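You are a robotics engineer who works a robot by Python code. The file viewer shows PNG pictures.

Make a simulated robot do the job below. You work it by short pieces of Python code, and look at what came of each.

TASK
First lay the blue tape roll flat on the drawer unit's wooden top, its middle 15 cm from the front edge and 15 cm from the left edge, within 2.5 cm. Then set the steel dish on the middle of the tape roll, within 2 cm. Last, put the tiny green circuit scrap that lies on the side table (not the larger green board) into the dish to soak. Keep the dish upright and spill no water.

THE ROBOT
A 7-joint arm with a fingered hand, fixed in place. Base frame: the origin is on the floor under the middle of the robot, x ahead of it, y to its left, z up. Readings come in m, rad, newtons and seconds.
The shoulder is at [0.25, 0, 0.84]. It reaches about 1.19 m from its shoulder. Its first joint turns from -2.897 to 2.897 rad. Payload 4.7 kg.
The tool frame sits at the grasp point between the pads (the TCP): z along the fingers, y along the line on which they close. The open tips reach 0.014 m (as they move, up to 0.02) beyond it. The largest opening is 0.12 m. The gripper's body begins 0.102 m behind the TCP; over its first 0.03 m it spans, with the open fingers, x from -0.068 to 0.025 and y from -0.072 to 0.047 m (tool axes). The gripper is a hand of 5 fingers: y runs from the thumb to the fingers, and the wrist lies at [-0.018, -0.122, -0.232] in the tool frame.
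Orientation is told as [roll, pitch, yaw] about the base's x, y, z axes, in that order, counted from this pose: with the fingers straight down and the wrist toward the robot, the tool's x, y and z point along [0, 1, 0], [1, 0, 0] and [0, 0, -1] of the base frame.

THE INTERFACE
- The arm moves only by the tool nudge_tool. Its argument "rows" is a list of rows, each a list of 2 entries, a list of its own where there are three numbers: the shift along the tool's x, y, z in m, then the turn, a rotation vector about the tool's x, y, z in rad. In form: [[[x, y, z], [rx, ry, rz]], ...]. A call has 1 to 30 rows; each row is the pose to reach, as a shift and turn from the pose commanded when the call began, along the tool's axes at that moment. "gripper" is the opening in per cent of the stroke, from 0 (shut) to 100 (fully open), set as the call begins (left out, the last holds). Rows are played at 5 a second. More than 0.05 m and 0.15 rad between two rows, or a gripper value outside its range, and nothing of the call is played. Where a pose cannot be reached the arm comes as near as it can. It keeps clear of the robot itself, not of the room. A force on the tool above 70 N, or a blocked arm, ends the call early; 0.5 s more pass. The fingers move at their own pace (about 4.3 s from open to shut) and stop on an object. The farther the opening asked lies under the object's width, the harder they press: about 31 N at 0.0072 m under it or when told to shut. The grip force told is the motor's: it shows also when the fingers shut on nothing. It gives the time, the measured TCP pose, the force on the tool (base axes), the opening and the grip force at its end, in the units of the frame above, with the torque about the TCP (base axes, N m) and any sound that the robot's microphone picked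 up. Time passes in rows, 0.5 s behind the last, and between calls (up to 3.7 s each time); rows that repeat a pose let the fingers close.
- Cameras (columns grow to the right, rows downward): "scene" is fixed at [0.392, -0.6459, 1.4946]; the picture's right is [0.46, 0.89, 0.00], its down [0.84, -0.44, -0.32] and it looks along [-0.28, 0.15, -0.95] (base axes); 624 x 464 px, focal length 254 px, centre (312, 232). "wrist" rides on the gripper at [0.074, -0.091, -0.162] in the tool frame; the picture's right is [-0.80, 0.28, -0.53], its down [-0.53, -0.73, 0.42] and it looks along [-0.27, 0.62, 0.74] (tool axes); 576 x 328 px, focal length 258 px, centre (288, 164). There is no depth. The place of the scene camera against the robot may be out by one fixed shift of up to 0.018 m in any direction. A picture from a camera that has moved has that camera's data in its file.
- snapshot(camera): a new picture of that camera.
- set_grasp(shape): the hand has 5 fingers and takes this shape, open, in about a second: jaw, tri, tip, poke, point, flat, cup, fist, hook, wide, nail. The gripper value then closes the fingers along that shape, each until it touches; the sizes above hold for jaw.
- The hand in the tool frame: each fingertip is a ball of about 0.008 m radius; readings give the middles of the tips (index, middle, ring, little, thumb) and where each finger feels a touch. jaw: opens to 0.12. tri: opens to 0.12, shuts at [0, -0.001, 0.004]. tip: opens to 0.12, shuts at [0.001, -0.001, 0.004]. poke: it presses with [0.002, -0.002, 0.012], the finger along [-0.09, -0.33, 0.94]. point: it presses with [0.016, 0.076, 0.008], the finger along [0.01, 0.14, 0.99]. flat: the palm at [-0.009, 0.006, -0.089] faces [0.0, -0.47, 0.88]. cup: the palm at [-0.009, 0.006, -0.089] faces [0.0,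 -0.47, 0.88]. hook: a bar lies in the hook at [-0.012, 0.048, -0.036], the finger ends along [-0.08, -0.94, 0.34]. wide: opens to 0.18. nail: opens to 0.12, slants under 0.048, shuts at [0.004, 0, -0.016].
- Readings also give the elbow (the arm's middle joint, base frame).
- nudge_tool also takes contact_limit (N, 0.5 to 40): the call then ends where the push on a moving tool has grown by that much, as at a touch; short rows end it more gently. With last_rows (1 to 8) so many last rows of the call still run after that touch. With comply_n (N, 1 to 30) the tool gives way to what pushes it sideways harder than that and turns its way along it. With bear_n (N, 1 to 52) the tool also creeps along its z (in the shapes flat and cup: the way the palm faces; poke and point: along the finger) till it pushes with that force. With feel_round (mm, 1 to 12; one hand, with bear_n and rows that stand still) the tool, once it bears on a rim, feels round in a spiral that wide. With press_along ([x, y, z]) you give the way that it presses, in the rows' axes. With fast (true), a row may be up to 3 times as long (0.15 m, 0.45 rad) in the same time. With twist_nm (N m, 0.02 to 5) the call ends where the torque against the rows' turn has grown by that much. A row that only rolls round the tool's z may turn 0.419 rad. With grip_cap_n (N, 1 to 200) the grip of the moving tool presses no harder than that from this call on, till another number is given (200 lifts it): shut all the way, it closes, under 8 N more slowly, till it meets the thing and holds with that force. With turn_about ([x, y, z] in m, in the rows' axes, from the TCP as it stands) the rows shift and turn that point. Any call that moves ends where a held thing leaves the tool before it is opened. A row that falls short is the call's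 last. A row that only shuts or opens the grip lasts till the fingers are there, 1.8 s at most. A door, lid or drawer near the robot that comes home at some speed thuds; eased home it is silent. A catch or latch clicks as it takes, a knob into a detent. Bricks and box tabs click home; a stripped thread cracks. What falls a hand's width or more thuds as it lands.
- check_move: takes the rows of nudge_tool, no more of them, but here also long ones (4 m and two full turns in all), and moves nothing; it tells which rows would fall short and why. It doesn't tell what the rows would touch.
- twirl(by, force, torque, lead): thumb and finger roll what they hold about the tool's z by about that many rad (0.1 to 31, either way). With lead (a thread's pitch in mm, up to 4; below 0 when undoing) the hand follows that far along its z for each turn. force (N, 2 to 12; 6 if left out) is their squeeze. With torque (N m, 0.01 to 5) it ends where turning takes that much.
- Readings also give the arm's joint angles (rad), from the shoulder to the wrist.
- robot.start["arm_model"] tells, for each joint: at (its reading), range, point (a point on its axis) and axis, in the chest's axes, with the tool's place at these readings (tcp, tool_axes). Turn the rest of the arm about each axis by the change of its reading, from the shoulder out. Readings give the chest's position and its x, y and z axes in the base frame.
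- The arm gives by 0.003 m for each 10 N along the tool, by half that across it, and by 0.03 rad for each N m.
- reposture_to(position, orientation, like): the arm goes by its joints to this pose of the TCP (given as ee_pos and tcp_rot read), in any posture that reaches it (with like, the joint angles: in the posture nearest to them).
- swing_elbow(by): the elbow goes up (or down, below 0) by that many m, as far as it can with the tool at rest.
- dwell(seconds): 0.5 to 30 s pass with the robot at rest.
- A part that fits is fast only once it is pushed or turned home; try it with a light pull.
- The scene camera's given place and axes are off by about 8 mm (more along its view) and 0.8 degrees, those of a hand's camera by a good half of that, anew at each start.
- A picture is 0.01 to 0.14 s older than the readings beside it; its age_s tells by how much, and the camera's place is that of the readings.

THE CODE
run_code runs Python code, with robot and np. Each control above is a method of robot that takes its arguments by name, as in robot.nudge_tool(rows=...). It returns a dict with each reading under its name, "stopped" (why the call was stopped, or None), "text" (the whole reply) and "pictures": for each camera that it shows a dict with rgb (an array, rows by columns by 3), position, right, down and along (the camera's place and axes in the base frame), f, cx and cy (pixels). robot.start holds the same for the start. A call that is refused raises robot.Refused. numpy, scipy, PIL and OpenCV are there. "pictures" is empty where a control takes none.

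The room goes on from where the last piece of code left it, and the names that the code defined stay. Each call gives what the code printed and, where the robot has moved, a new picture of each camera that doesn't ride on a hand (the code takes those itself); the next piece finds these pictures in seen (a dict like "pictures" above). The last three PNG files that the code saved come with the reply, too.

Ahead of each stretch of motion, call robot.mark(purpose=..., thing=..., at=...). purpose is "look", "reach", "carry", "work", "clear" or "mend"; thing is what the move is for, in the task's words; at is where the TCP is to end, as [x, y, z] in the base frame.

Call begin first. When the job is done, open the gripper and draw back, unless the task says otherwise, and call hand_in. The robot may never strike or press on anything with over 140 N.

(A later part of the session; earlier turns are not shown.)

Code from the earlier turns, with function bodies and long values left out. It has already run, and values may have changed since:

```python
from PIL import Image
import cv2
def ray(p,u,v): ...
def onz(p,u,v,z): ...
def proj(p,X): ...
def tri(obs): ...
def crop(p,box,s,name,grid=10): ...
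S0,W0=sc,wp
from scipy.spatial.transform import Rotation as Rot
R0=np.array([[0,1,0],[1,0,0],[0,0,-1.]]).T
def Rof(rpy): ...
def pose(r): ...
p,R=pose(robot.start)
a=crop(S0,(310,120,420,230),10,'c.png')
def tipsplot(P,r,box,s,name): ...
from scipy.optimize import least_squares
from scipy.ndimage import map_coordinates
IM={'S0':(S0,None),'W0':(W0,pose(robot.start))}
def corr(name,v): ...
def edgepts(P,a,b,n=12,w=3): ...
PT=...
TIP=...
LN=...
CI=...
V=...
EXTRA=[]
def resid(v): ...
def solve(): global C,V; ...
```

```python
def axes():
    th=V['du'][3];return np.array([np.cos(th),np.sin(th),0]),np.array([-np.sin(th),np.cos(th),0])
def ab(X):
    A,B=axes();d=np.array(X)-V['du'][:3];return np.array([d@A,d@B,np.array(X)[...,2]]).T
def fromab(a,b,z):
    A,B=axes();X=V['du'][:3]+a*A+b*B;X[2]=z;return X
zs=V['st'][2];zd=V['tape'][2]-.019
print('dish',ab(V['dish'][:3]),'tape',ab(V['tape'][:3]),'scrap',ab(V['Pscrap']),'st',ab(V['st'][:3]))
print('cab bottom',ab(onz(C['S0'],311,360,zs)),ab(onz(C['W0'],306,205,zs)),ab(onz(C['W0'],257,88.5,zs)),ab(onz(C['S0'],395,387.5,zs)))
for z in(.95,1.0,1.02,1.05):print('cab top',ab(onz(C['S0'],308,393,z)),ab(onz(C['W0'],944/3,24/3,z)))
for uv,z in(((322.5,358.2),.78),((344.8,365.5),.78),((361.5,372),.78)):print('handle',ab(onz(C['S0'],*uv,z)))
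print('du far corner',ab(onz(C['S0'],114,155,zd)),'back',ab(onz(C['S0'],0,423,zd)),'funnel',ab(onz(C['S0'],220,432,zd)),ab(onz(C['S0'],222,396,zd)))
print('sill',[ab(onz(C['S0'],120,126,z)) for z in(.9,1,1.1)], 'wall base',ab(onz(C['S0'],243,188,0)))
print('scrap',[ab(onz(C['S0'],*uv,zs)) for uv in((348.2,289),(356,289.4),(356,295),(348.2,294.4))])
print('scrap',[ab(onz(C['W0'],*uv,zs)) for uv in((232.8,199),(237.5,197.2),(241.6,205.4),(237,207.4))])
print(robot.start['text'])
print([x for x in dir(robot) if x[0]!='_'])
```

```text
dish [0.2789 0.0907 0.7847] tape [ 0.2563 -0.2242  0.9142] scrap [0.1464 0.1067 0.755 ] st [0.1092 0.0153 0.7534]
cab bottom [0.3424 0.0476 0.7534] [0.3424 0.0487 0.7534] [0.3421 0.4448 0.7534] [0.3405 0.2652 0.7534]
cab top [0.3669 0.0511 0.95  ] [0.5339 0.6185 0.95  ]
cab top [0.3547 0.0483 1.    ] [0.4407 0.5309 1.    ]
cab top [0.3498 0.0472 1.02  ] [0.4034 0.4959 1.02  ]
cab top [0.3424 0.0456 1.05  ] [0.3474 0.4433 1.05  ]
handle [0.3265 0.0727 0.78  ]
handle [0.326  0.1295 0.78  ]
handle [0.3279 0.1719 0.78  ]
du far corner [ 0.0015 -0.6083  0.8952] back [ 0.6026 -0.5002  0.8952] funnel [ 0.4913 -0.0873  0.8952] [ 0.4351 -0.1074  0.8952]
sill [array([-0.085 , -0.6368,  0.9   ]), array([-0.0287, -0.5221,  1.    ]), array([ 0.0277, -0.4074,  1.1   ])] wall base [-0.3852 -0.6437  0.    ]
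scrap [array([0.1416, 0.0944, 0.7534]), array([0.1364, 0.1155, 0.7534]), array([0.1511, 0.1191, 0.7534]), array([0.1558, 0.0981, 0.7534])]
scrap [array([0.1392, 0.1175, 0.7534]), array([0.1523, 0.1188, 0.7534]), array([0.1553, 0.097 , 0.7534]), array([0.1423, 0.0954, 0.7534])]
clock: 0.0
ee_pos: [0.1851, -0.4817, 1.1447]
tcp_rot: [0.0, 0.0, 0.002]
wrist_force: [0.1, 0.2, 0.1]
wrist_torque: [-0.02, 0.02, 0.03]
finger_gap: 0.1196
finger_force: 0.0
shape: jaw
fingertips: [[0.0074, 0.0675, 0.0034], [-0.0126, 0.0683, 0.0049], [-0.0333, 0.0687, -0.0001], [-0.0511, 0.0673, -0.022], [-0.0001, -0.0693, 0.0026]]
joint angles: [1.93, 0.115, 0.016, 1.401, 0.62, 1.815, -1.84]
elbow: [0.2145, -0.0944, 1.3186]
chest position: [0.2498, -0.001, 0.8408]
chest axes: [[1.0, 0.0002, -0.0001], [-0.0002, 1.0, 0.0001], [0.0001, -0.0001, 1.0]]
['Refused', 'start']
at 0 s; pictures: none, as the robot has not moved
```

```python
from scipy.interpolate import PchipInterpolator
def Ryaw(deg,lean=0,pit=0):
    # lean>0: wrist goes toward tool -x
    return Rot.from_euler('z',deg,degrees=True).as_matrix()@R0@Rot.from_euler('y',lean,degrees=True).as_matrix()@Rot.from_euler('x',pit,degrees=True).as_matrix()
CMD=[np.array([0.185,-0.4815,1.1452]),Ryaw(0)]
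def torows(ps,base=None):
    p0,Rc=base or CMD
    return [[(Rc.T@(p-p0)).tolist(),Rot.from_matrix(Rc.T@R).as_rotvec().tolist()] for p,R in ps]
def path(wps,v=.18,w=.6,nmin=3):
    p0,Rc=CMD
    Q=np.array([np.r_[p0,0,0,0]]+[np.r_[p,Rot.from_matrix(R@Rc.T).as_rotvec()] for p,R in wps])
    d=np.diff(Q,axis=0);t=np.r_[0,np.cumsum(np.maximum(np.linalg.norm(d[:,:3],axis=1)/v,np.linalg.norm(d[:,3:],axis=1)/w)+1e-6)]
    f=PchipInterpolator(t,Q)
    for n in range(nmin,200):
        ramp=min(4,n/2);k=np.arange(n)+.5
        sp=np.sin(np.pi/2*np.minimum(1,np.minimum(k,n-k)/ramp));s=np.r_[0,np.cumsum(sp)]/sp.sum()
        q=f(s*t[-1]);dq=np.diff(q,axis=0)
        if np.linalg.norm(dq[:,:3],axis=1).max()<=v*.2*1.1 and np.linalg.norm(dq[:,3:],axis=1).max()<=w*.2*1.1:break
    return [(x[:3],Rot.from_rotvec(x[3:]).as_matrix()@Rc) for x in q[1:]]
def show(r):
    print(r['text'])
def play(ps,**kw):
    global CMD,last
    r=robot.nudge_tool(rows=torows(ps),**kw);last=r
    CMD=list(pose(r)) if (r['stopped'] or 'bear_n' in kw) else [np.array(ps[-1][0]),ps[-1][1]]
    show(r);print('CMD',CMD[0]);return r
def go(wps,v=.18,w=.6,hold=0,nmin=3,**kw):
    ps=path(wps,v,w,nmin);return play(ps+[ps[-1]]*hold,**kw)
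def wsnap(name,fn='w.png'):
    s=robot.snapshot(camera='wrist');P=s['pictures']['wrist'];IM[name]=(P,pose(last))
    Image.fromarray(P['rgb']).resize((1728,984),Image.LANCZOS).save(fn);return P
def ssnap(name):
    P=robot.snapshot(camera='scene')['pictures']['scene'];IM[name]=(P,None);return P
Rd=Ryaw(-117,15);print(Rd, ab(V['dish'][:3]+Rd@np.array([.074,-.091,-.162])), ab(V['dish'][:3]+Rd@np.array([-.018,-.122,-.232])))
T=V['tape'][:3];G=fromab(.15,-.15,.917)
chk=[(np.array([T[0],T[1],.99]),Ryaw(-80)),(np.array([T[0],T[1],.917]),Ryaw(-80)),(G,Ryaw(-90)),(fromab(.2,.1,.97),Rd),(fromab(.279,.091,.775),Rd),(fromab(.15,-.15,.94),Rd),(fromab(.146,.107,.95),Ryaw(-33)),(fromab(.146,.107,.76),Ryaw(-33))]
print(robot.check_move(rows=torows(chk))['text'])
```

```text
[[ 0.8606 -0.454   0.2306]
 [-0.4385 -0.891  -0.1175]
 [ 0.2588  0.     -0.9659]] [0.2794 0.1864 0.9604] [0.168  0.1834 1.0042]
every row is in reach
fingertips at the last pose, as now bent (base frame): [[0.433, -0.554, 0.756], [0.422, -0.57, 0.755], [0.412, -0.588, 0.76], [0.4, -0.602, 0.782], [0.314, -0.485, 0.757]]
at 0 s; pictures: scene
```

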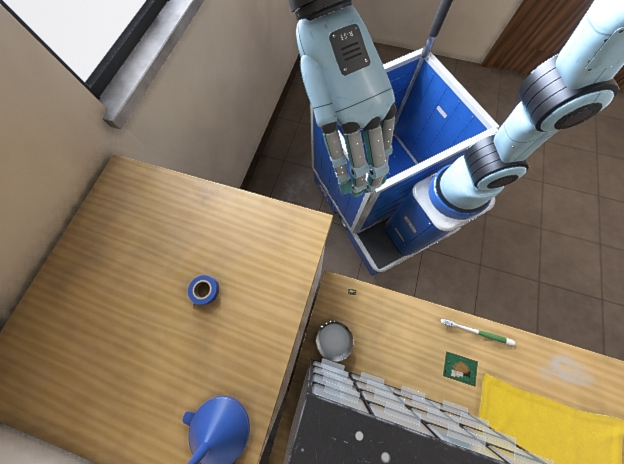

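```python
robot.mark(purpose='reach',thing='blue tape roll',at=[float(T[0]),float(T[1]),.917])
last=robot.set_grasp(shape='tri');show(last);rtri=last
wsnap('W1','a.png')
Rt=Ryaw(-70)
r2=go([(np.array([T[0],T[1],.985])+Rt@np.array([.003,0,0]),Rt)],v=.2,w=.62,gripper=80)
wsnap('W2');P=ssnap('S2');Image.fromarray(P['rgb']).resize((1872,1392),Image.LANCZOS).save('s.png')
```

```text
clock: 0.9
ee_pos: [0.1849, -0.4817, 1.1448]
tcp_rot: [0.0, 0.0, 0.002]
wrist_force: [-0.4, 0.5, -0.2]
wrist_torque: [-0.02, -0.03, 0.02]
finger_gap: 0.1185
finger_force: 0.1
shape: tri
fingertips: [[0.0106, 0.068, 0.0035], [-0.0111, 0.0678, 0.0052], [-0.03, -0.0081, -0.0633], [-0.0431, -0.0109, -0.0659], [-0.0003, -0.0693, 0.0023]]
joint angles: [1.93, 0.115, 0.016, 1.401, 0.62, 1.815, -1.84]
elbow: [0.2145, -0.0944, 1.3186]
chest position: [0.2498, -0.0011, 0.8408]
chest axes: [[1.0, -0.0001, -0.0001], [0.0001, 1.0, 0.0001], [0.0001, -0.0001, 1.0]]
clock: 4.0
ee_pos: [0.2219, -0.8357, 0.9832]
tcp_rot: [0.003, 0.002, -1.22]
wrist_force: [-0.2, -0.8, -0.1]
wrist_torque: [0.0, 0.0, 0.02]
finger_gap: 0.0959
finger_force: 0.1
shape: tri
fingertips: [[0.01, 0.0563, 0.0051], [-0.0094, 0.0573, 0.0053], [-0.0289, -0.0087, -0.0663], [-0.043, -0.0093, -0.0735], [0.0002, -0.0564, 0.0034]]
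joint angles: [1.691, 0.534, 0.066, 1.093, 0.358, 0.892, -0.614]
elbow: [0.214, -0.2935, 1.2261]
joints allow a turn about the tool's z of: [2.094, -1.047]
chest position: [0.2498, -0.0011, 0.8408]
chest axes: [[1.0, 0.0, -0.0001], [0.0, 1.0, 0.0002], [0.0001, -0.0002, 1.0]]
CMD [ 0.2198 -0.8352  0.985 ]
at 4 s; pictures: scene, a.png, w.png, s.png
```

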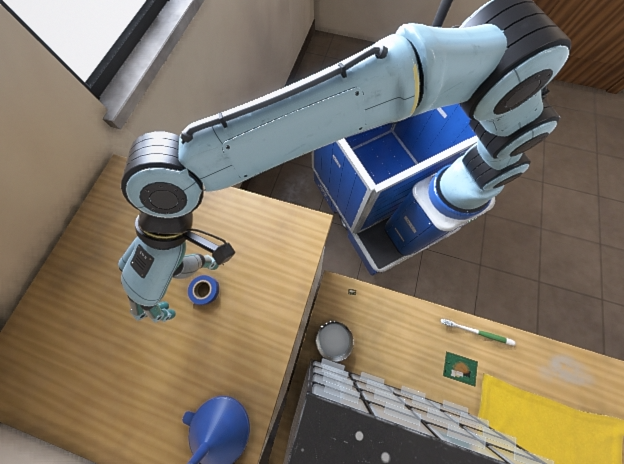

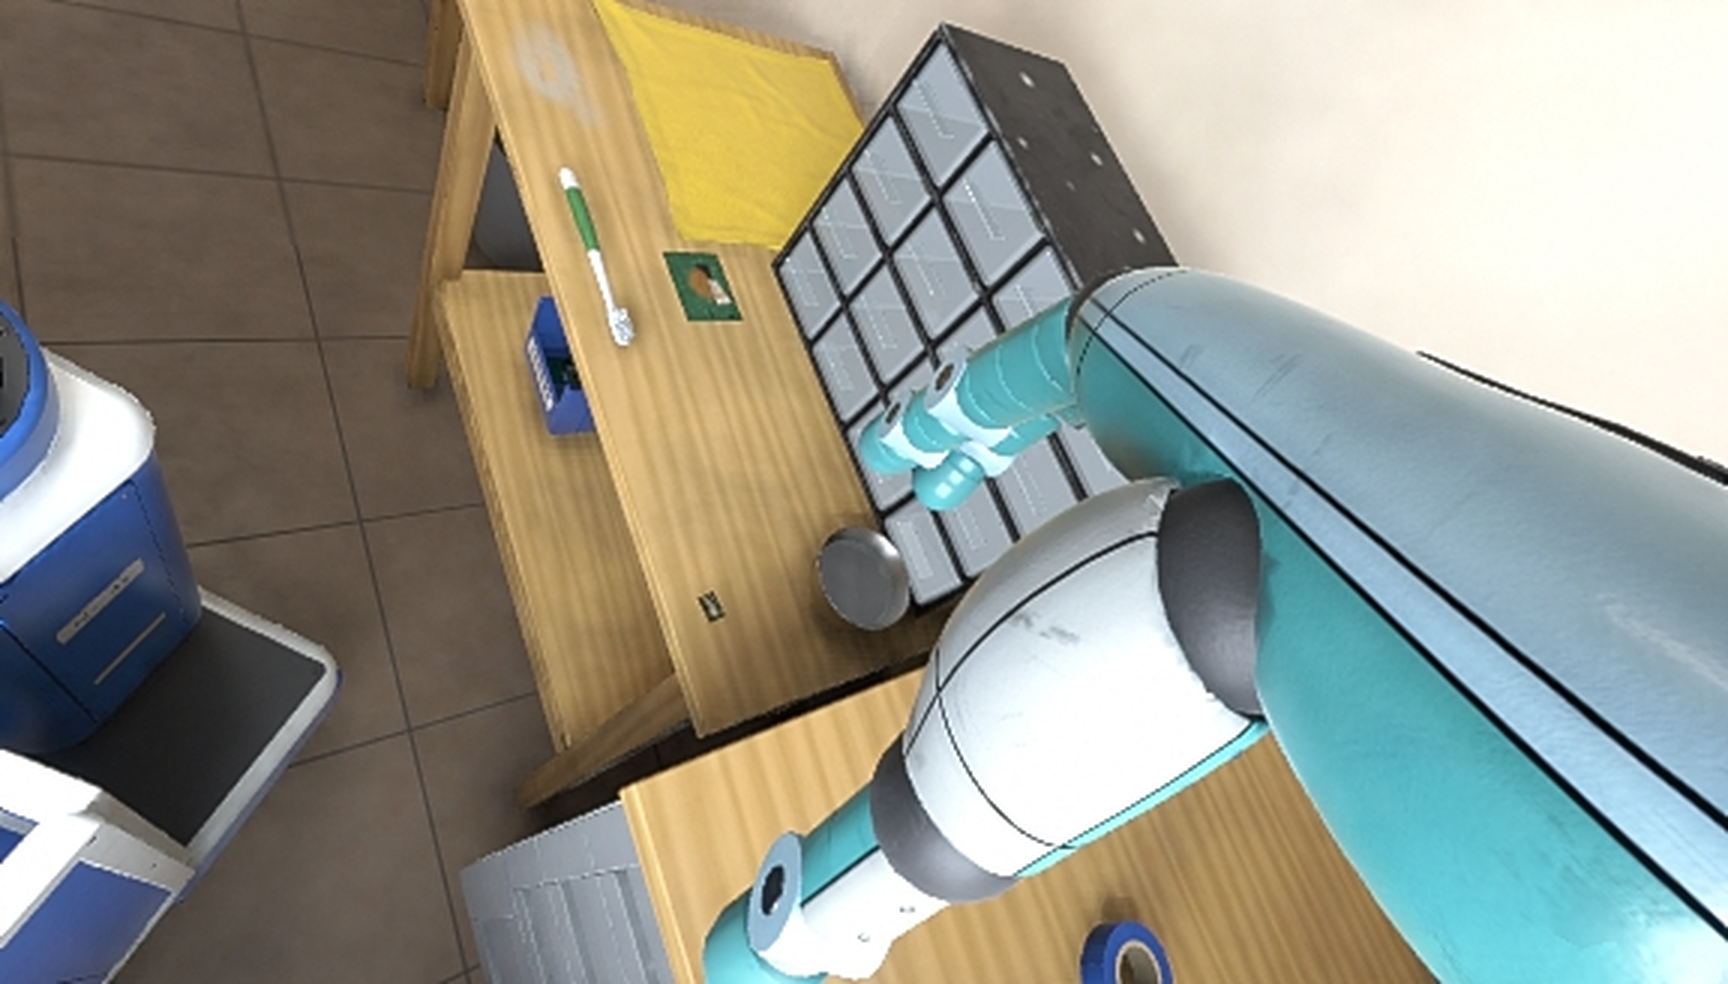

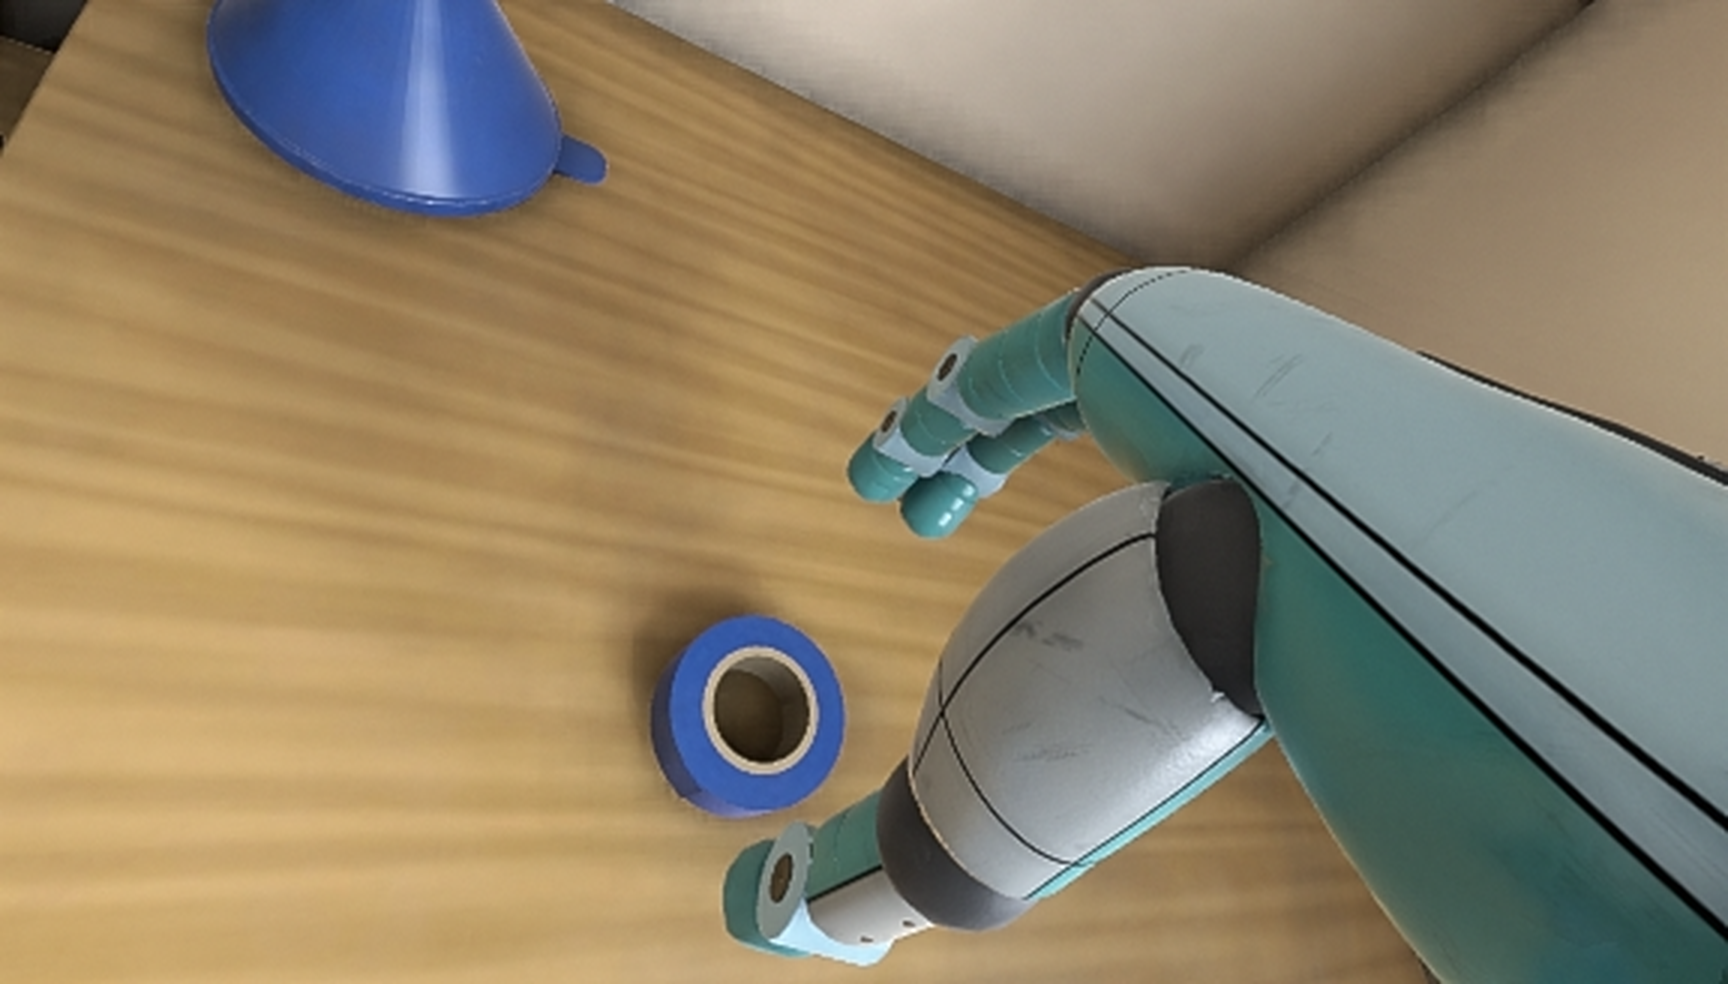

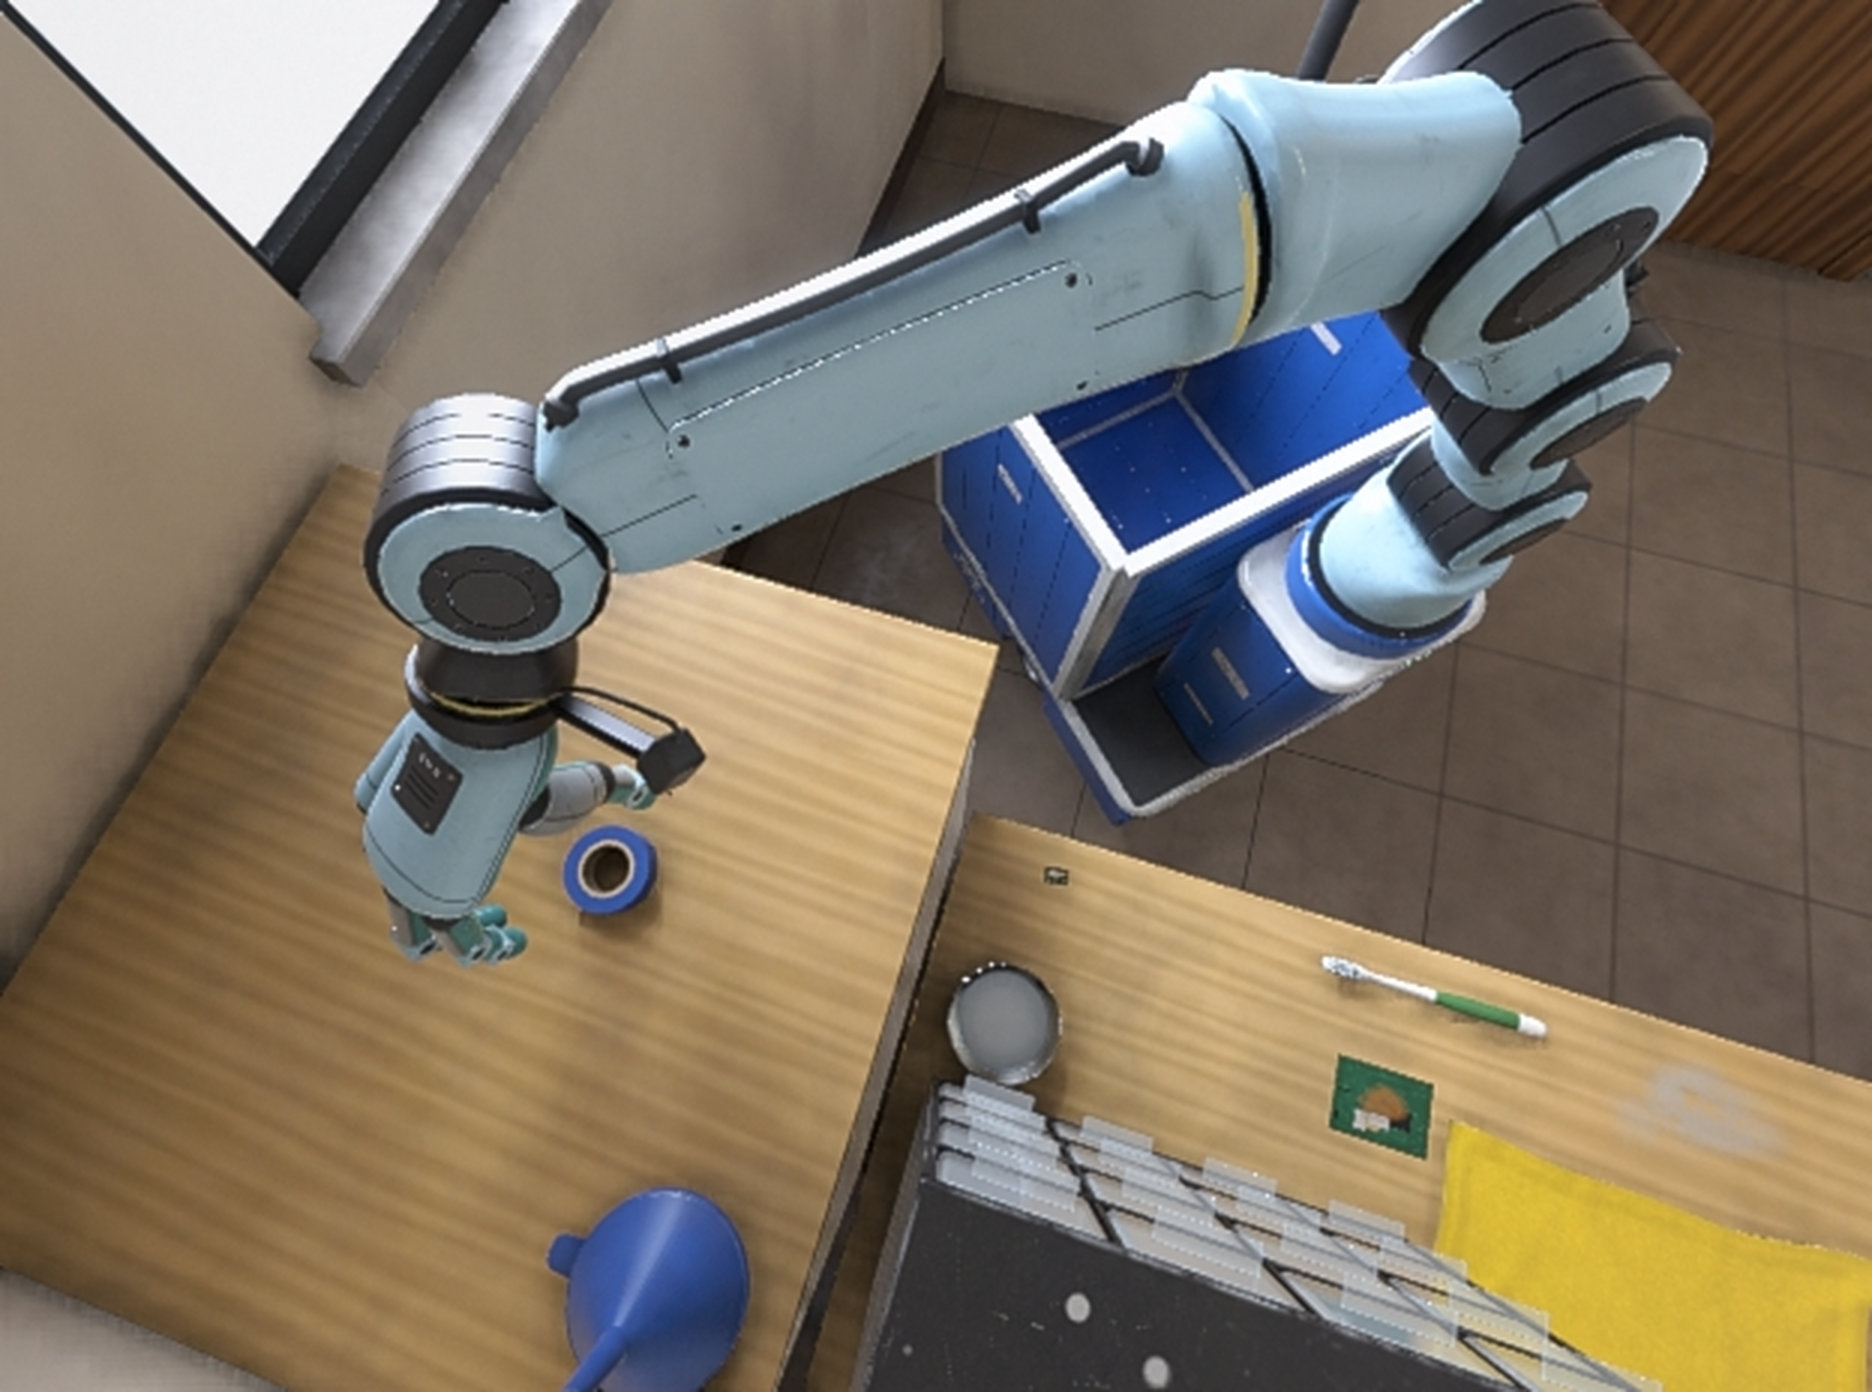

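```python
W2=IM['W2'][0];print(W2['position'],pose(r2)[0]+pose(r2)[1]@np.array([.0743,-.0918,-.162]))
crop(W2,(205,195,300,285),11,'a.png')
tipsplot(corr('S2',V),r2,(120,235,240,330),10,'b.png')
crop(W2,(0,0,220,90),8,'c.png')
```

```text
[ 0.2585 -0.7233  1.1472] [ 0.2598 -0.7244  1.1456]
at 4 s; pictures: a.png, b.png, c.png
```

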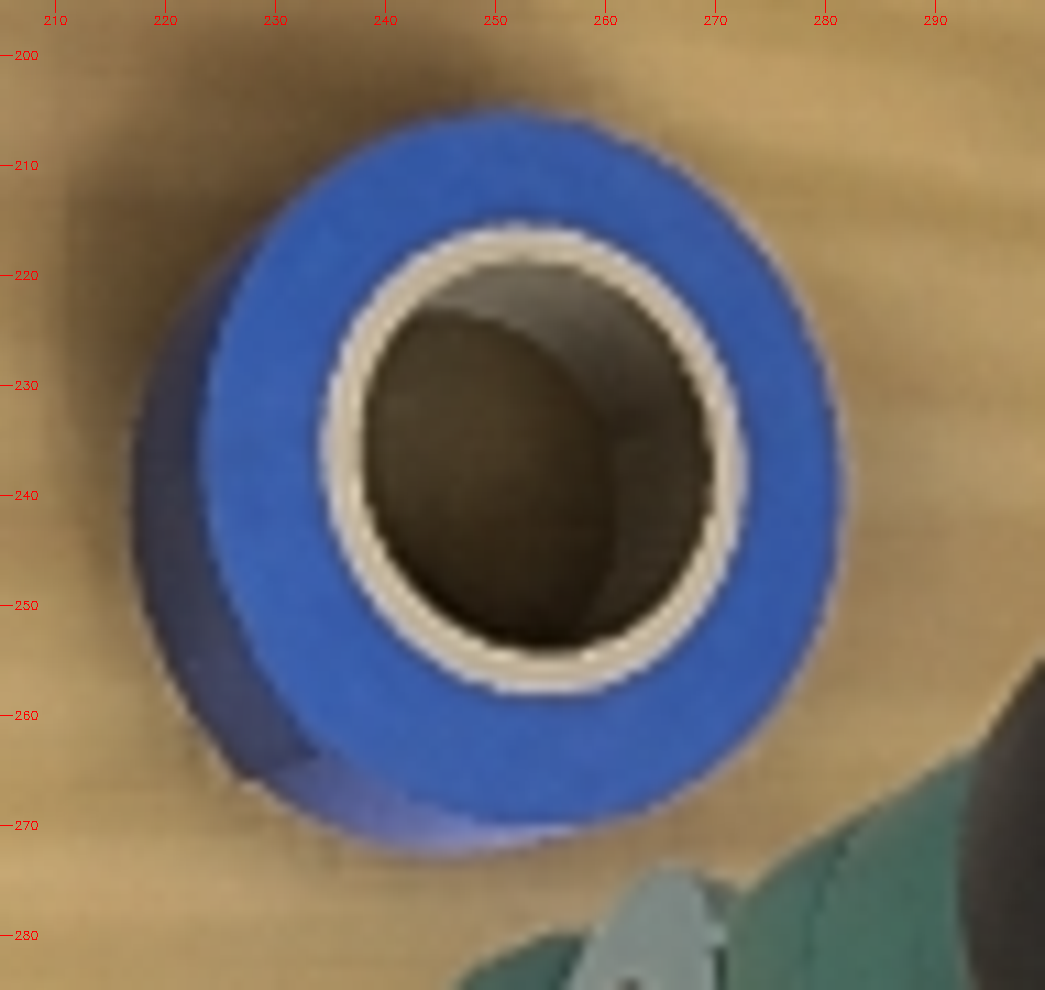

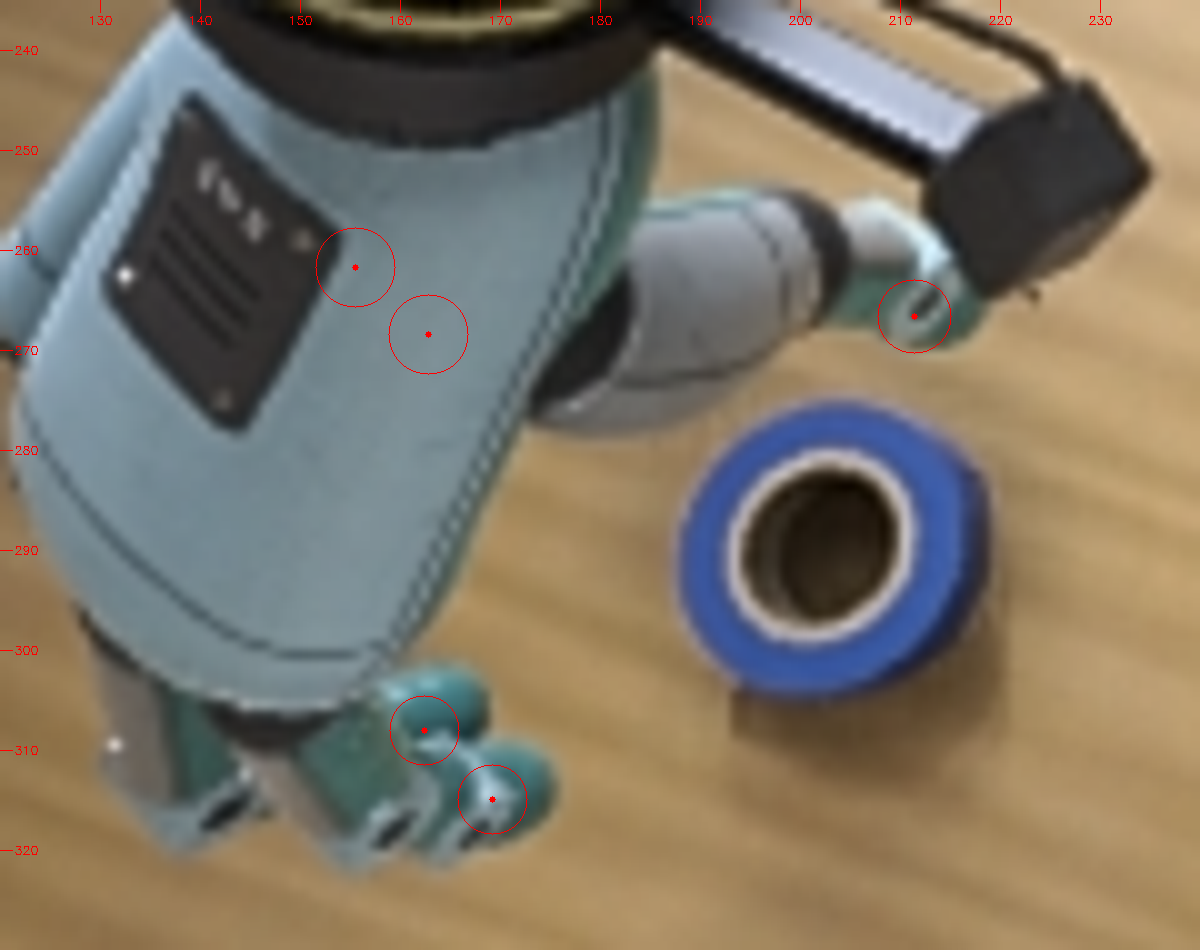

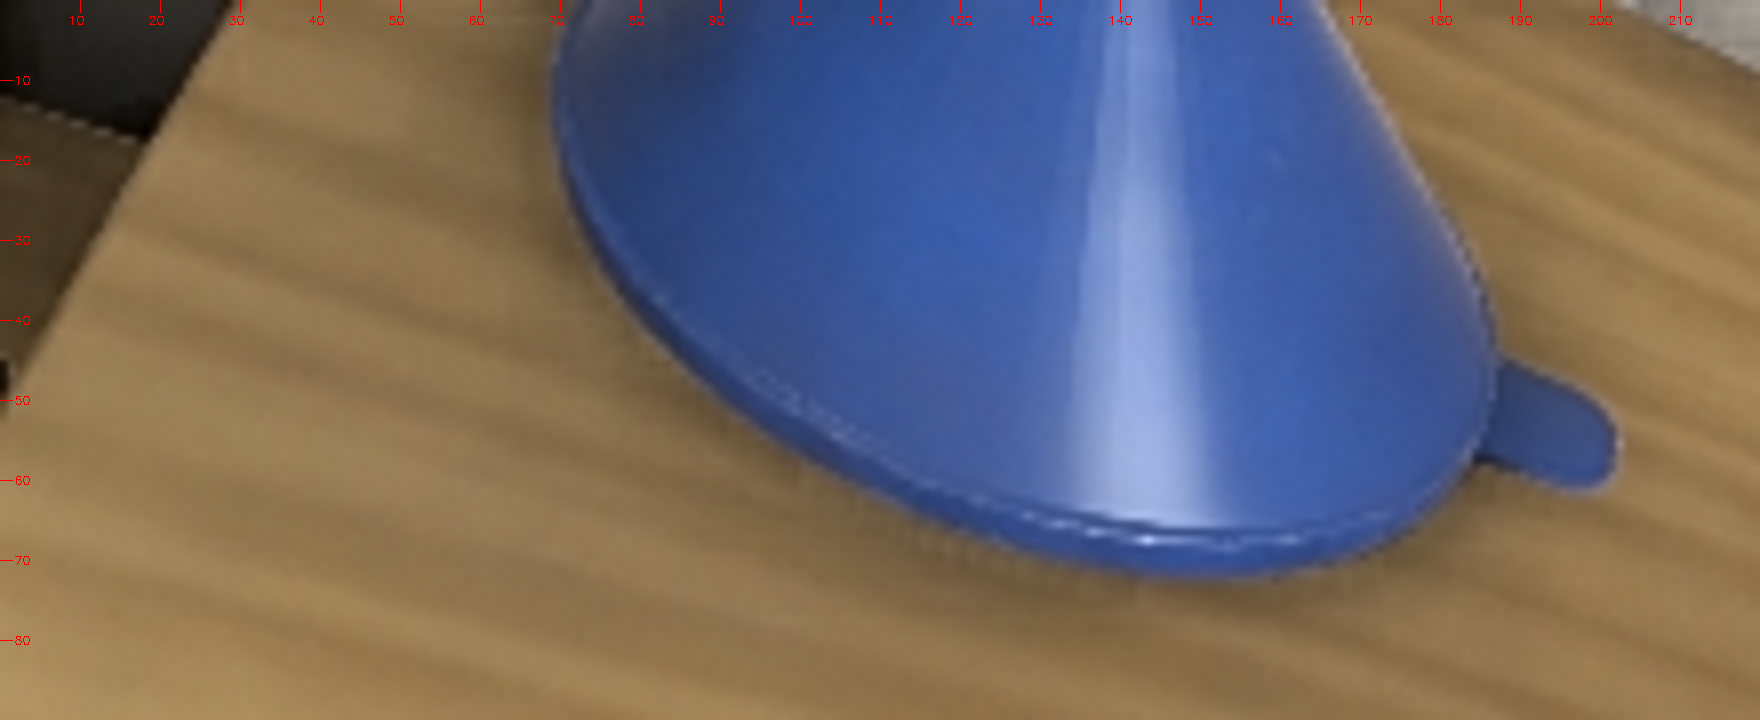

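```python
def cp(pts,x0,y0,s):return [(x0+x/s,y0+y/s) for x,y in pts]
CI['tape'].append(('W2',cp([(510,104),(848,480),(545,822),(199,450),(300,192),(740,208),(765,715),(270,688)],205,195,11)))
CI['core'].append(('W2',cp([(525,225),(748,470),(545,694),(320,445)],205,195,11)))
CI['tapeb']=[('W2',cp([(130,490),(150,620),(240,777),(330,833),(440,856),(150,370)],205,195,11)),('W0',[(360.2,322),(362,312.5)]),('S0',[(219.3,288),(215,298.5)])]
V['tapeb']=V['tape']-[0,0,.019,0]
EXTRA.append(lambda v:np.r_[(v['tapeb']-v['tape'])[[0,1,3]]/.0002,(v['tapeb'][2]-v['du'][2])/.0003])
LN.append(('du',1,'W2',edgepts(W2,(27,3),(4,43),n=5,w=2)))
TIP+=[('S2',r2,0,(170.8,313.7),1.),('S2',r2,1,(164.3,305.8),1.),('S2',r2,4,(213,265),1.5)]
solve()
```

```text
sp [-0.0123 -0.0022 -0.018 ] [0.0033 0.0028 0.0017]
sr [-0.0082  0.003  -0.0034] [0.0056 0.0066 0.0039]
wp [-0.0001 -0.0016 -0.0013] [0.0009 0.0014 0.0012]
wr [-0.0006 -0.0029 -0.0007] [0.004  0.0027 0.0033]
du [ 0.1915 -0.4966  0.8947 -0.7787] [0.0019 0.0016 0.0023 0.0036]
st [ 0.2812 -0.5643  0.7526 -0.7824] [0.002  0.0019 0.0048 0.0046]
dish [ 0.4557 -0.6301  0.7835  0.0467] [0.0022 0.0018 0.0037 0.0004]
tape [ 0.2169 -0.8396  0.9132  0.0317] [0.0008 0.0014 0.0022 0.0003]
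core [0.0208] [0.0003]
Pb1 [ 0.614  -0.3859  0.7541] [0.0041 0.002  0.0048]
Pb2 [ 0.6705 -0.3301  0.7542] [0.0047 0.0022 0.0049]
Pb3 [ 0.7123 -0.3716  0.7544] [0.005  0.0022 0.0049]
Pb4 [ 0.6556 -0.4279  0.7542] [0.0044 0.002  0.0049]
Pg1 [ 0.6146 -0.2852  0.7602] [0.0046 0.0025 0.0056]
Pg2 [ 0.6635 -0.2369  0.7613] [0.0052 0.0029 0.0059]
Pscrap [ 0.3721 -0.5252  0.7541] [0.0024 0.0017 0.0048]
tapeb [ 0.2168 -0.8395  0.8947  0.0317] [0.0009 0.0014 0.0023 0.0004]
rms 0.42272780862692616 2.889488640010192
at 4 s; pictures: none, as the robot has not moved
```

```python
T=V['tape'][:3].copy()
robot.mark(purpose='reach',thing='blue tape roll',at=[float(T[0]),float(T[1]),.9115])
r=go([(np.array([T[0],T[1],.9115]),Rt)],v=.1,gripper=70)
if not r['stopped'] and abs(r['wrist_force'][2])<4:
    r3=play([tuple(CMD)],gripper=0,grip_cap_n=12)
wsnap('W3')
```

```text
clock: 5.7
ee_pos: [0.2175, -0.8393, 0.912]
tcp_rot: [0.001, 0.0, -1.22]
wrist_force: [-0.1, -0.6, 0.8]
wrist_torque: [-0.02, 0.0, 0.0]
finger_gap: 0.0847
finger_force: 0.1
shape: tri
fingertips: [[0.0094, 0.0501, 0.0055], [-0.0097, 0.0512, 0.0053], [-0.0289, -0.0093, -0.0646], [-0.043, -0.0092, -0.0734], [0.0004, -0.0509, 0.0039]]
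joint angles: [1.695, 0.529, 0.136, 1.169, 0.41, 0.759, -0.693]
elbow: [0.2108, -0.3038, 1.2152]
joints allow a turn about the tool's z of: [2.269, -1.222]
chest position: [0.2498, -0.0012, 0.8408]
chest axes: [[1.0, 0.0, -0.0001], [0.0, 1.0, 0.0002], [0.0001, -0.0002, 1.0]]
CMD [ 0.2169 -0.8396  0.9115]
clock: 8.0
ee_pos: [0.2175, -0.8393, 0.912]
tcp_rot: [0.001, 0.0, -1.22]
wrist_force: [0.1, 0.0, 0.6]
mean force: [-0.03, 0.09, 0.04]
wrist_torque: [0.02, 0.0, -0.04]
finger_gap: 0.051
finger_force: 12.1
shape: tri
fingertips: [[0.0096, 0.0331, 0.0056], [-0.0102, 0.0343, 0.0054], [-0.0293, -0.0094, -0.0727], [-0.0429, -0.009, -0.0795], [-0.0001, -0.0391, 0.0033]]
touch: [[0.007, 0.0268, 0.0053], [-0.01, 0.0278, 0.0055], -, -, [0.0004, -0.032, 0.0044]]
joint angles: [1.695, 0.529, 0.136, 1.169, 0.41, 0.759, -0.693]
elbow: [0.2108, -0.3038, 1.2152]
joints allow a turn about the tool's z of: [2.269, -1.222]
chest position: [0.2498, -0.0012, 0.8408]
chest axes: [[1.0, 0.0, -0.0001], [0.0, 1.0, 0.0002], [0.0001, -0.0002, 1.0]]
CMD [ 0.2169 -0.8396  0.9115]
at 8 s; pictures: scene, w.png
```

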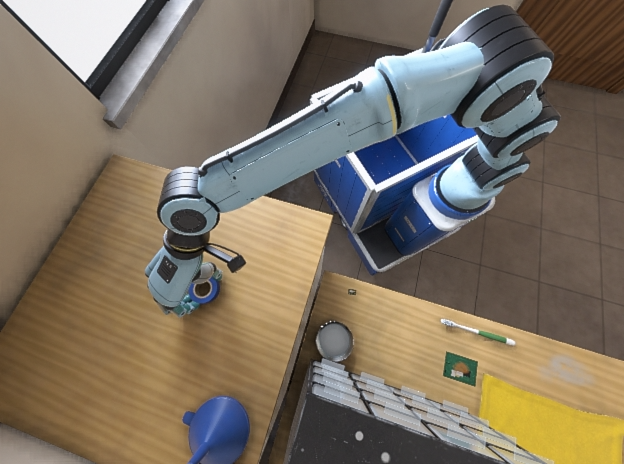

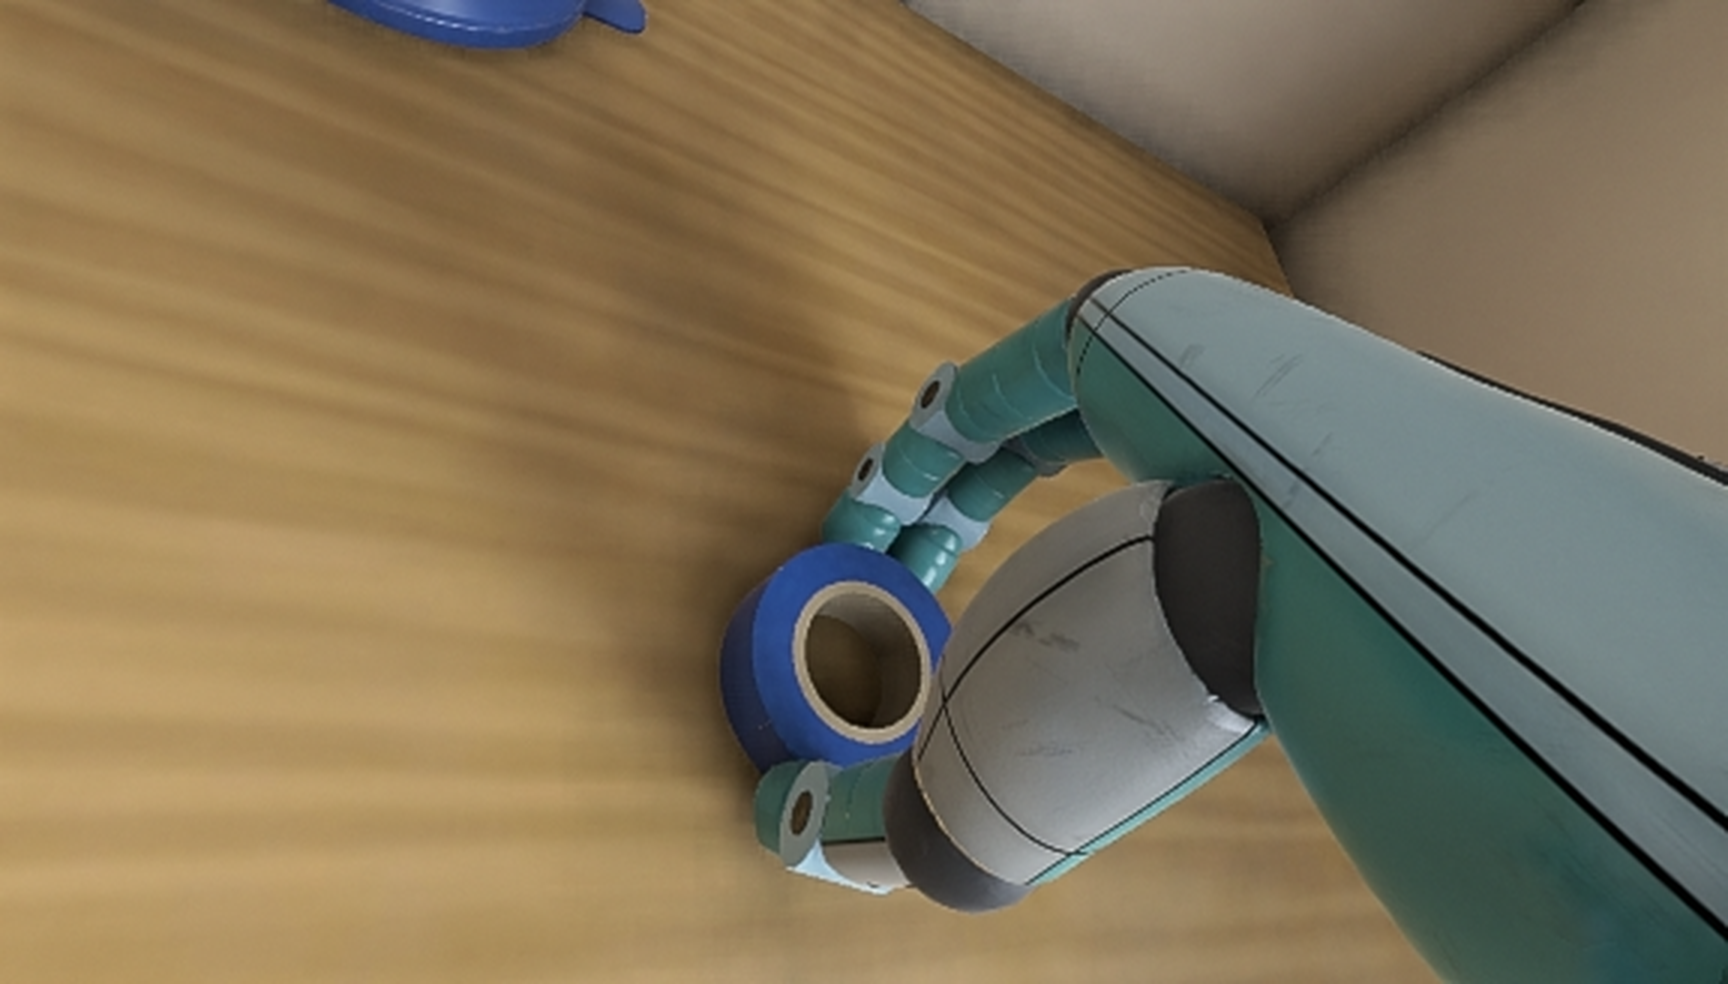

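```python
Rt2=Ryaw(-90);G=fromab(.15,.15*-1,.9113)-Rt2@np.array([-.0005,-.002,0]);print(G)
robot.mark(purpose='carry',thing='blue tape roll',at=G.tolist())
p0=CMD[0].copy();up=np.array([0,0,1.])
r4=go([(p0+.02*up+(G-p0)*.03,Rt),((p0+G)/2+.04*up,Ryaw(-80)),(G+.02*up-(G-p0)*.03,Rt2),(G,Rt2)],v=.1,w=.4,hold=1)
wsnap('W4')
```

```text
[ 0.1934 -0.7108  0.9113]
clock: 10.7
ee_pos: [0.1941, -0.7099, 0.915]
tcp_rot: [0.001, 0.003, -1.57]
wrist_force: [-0.1, 0.0, -0.4]
wrist_torque: [0.01, -0.05, 0.02]
finger_gap: 0.0263
finger_force: 0.1
shape: tri
fingertips: [[0.0099, 0.0214, 0.005], [-0.0094, 0.0206, 0.0055], [-0.0296, -0.0078, -0.0662], [-0.0422, -0.0101, -0.0732], [-0.0006, -0.0241, 0.0028]]
joint angles: [1.696, 0.178, 0.237, 1.576, 0.155, 0.517, -0.237]
elbow: [0.2268, -0.1807, 1.2873]
joints allow a turn about the tool's z of: [2.618, -2.269]
chest position: [0.2498, -0.0011, 0.8408]
chest axes: [[1.0, 0.0, -0.0001], [0.0, 1.0, 0.0001], [0.0001, -0.0001, 1.0]]
stopped in row 12: the held thing left the tool; the commanded pose is now the measured one
CMD [ 0.1941 -0.7099  0.915 ]
at 11 s; pictures: scene, w.png
```

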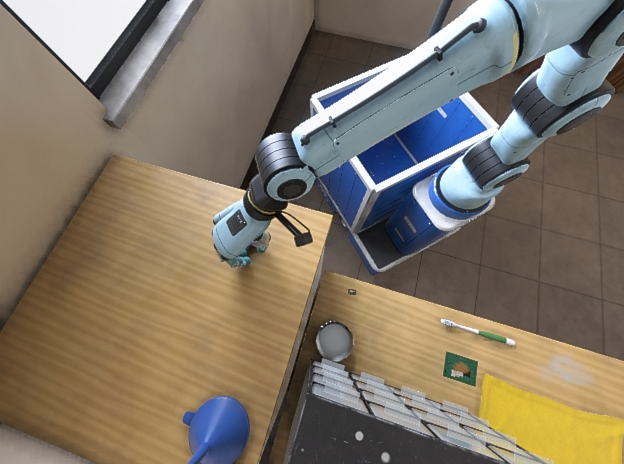

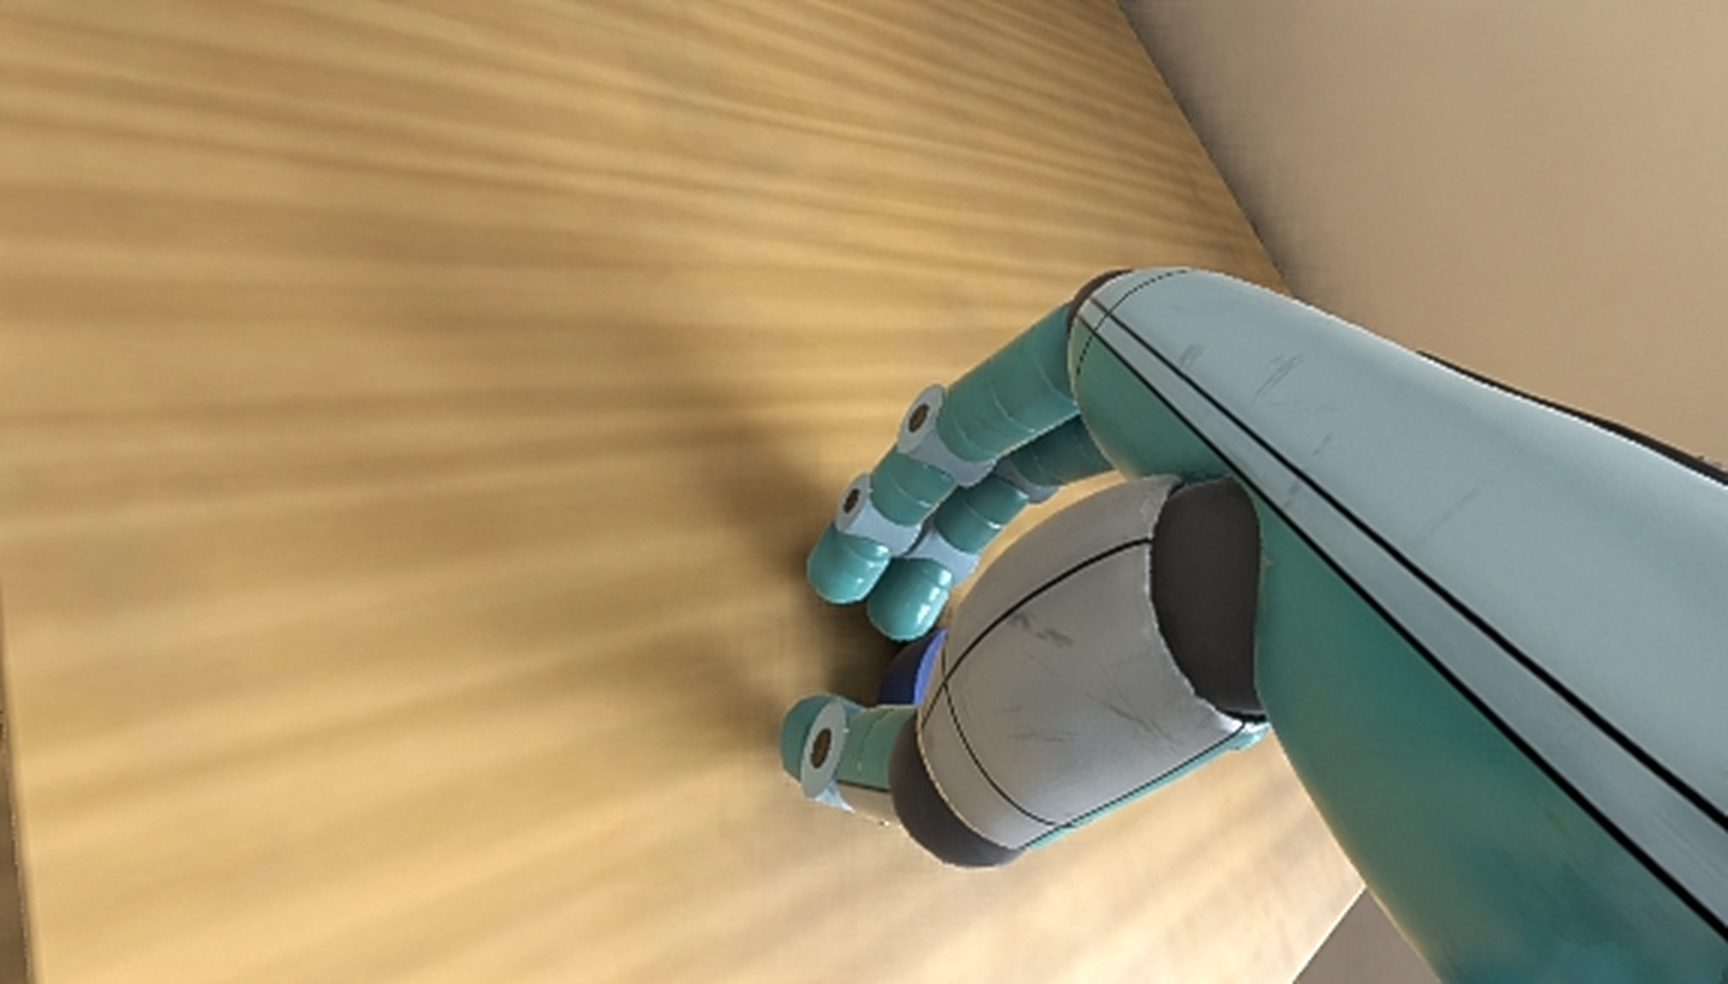

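```python
C3=corr('W3',V);C4=corr('W4',V)
def fitc(P,pts,z,r=None):
    X=np.array([onz(P,*uv,z) for uv in pts])[:,:2]
    s=least_squares(lambda q:np.linalg.norm(X-q[:2],axis=1)-(r or q[2]),np.r_[X.mean(0),.03])
    return np.r_[s.x[:2],z],(r or s.x[2]),np.abs(s.fun).max()
def circ(a,P,c,r,box,s,col=(255,0,0)):
    t=np.linspace(0,2*np.pi,60);U=proj(P,np.array(c)+r*np.c_[np.cos(t),np.sin(t),0*t])
    for u in U:cv2.circle(a,(int((u[0]-box[0])*s),int((u[1]-box[1])*s)),1,col,-1)
c,r_,e=fitc(C3,cp([(855,581),(793,655),(873,743),(933,680),(812,598),(912,610),(820,720)],0,0,3),.9132);print(c,r_,e,pose(r3)[1].T@(c-pose(r3)[0]))
box=(230,160,340,300)
a=crop(C3,box,8,'a.png');circ(a,C3,T,.0317,box,8);circ(a,C3,T,.0208,box,8);circ(a,C3,T-[0,0,.0185],.0317,box,8,(0,255,0));Image.fromarray(a).save('a.png')
crop(C4,(270,190,340,260),14,'b.png')
P=ssnap('S4');crop(P,(200,200,300,285),12,'c.png')
p,R=pose(r4)
for uv in[(945,630),(922,660),(913,700)]:print('top',R.T@(onz(C4,uv[0]/3,uv[1]/3,.9132)-p))
for uv in[(905,648),(885,675),(878,700)]:print('bot',R.T@(onz(C4,uv[0]/3,uv[1]/3,.8947)-p))
```

```text
[ 0.2157 -0.8391  0.9132] 0.020999729903406622 0.0005993204865700104 [-0.0017 -0.0008 -0.0012]
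top [-0.0254  0.0215  0.0017]
top [-0.0208  0.0093  0.0018]
top [-0.0213 -0.0024  0.0018]
bot [-0.0246  0.0211  0.0202]
bot [-0.0208  0.01    0.0202]
bot [-0.021   0.0021  0.0203]
at 12 s; pictures: a.png, b.png, c.png
```

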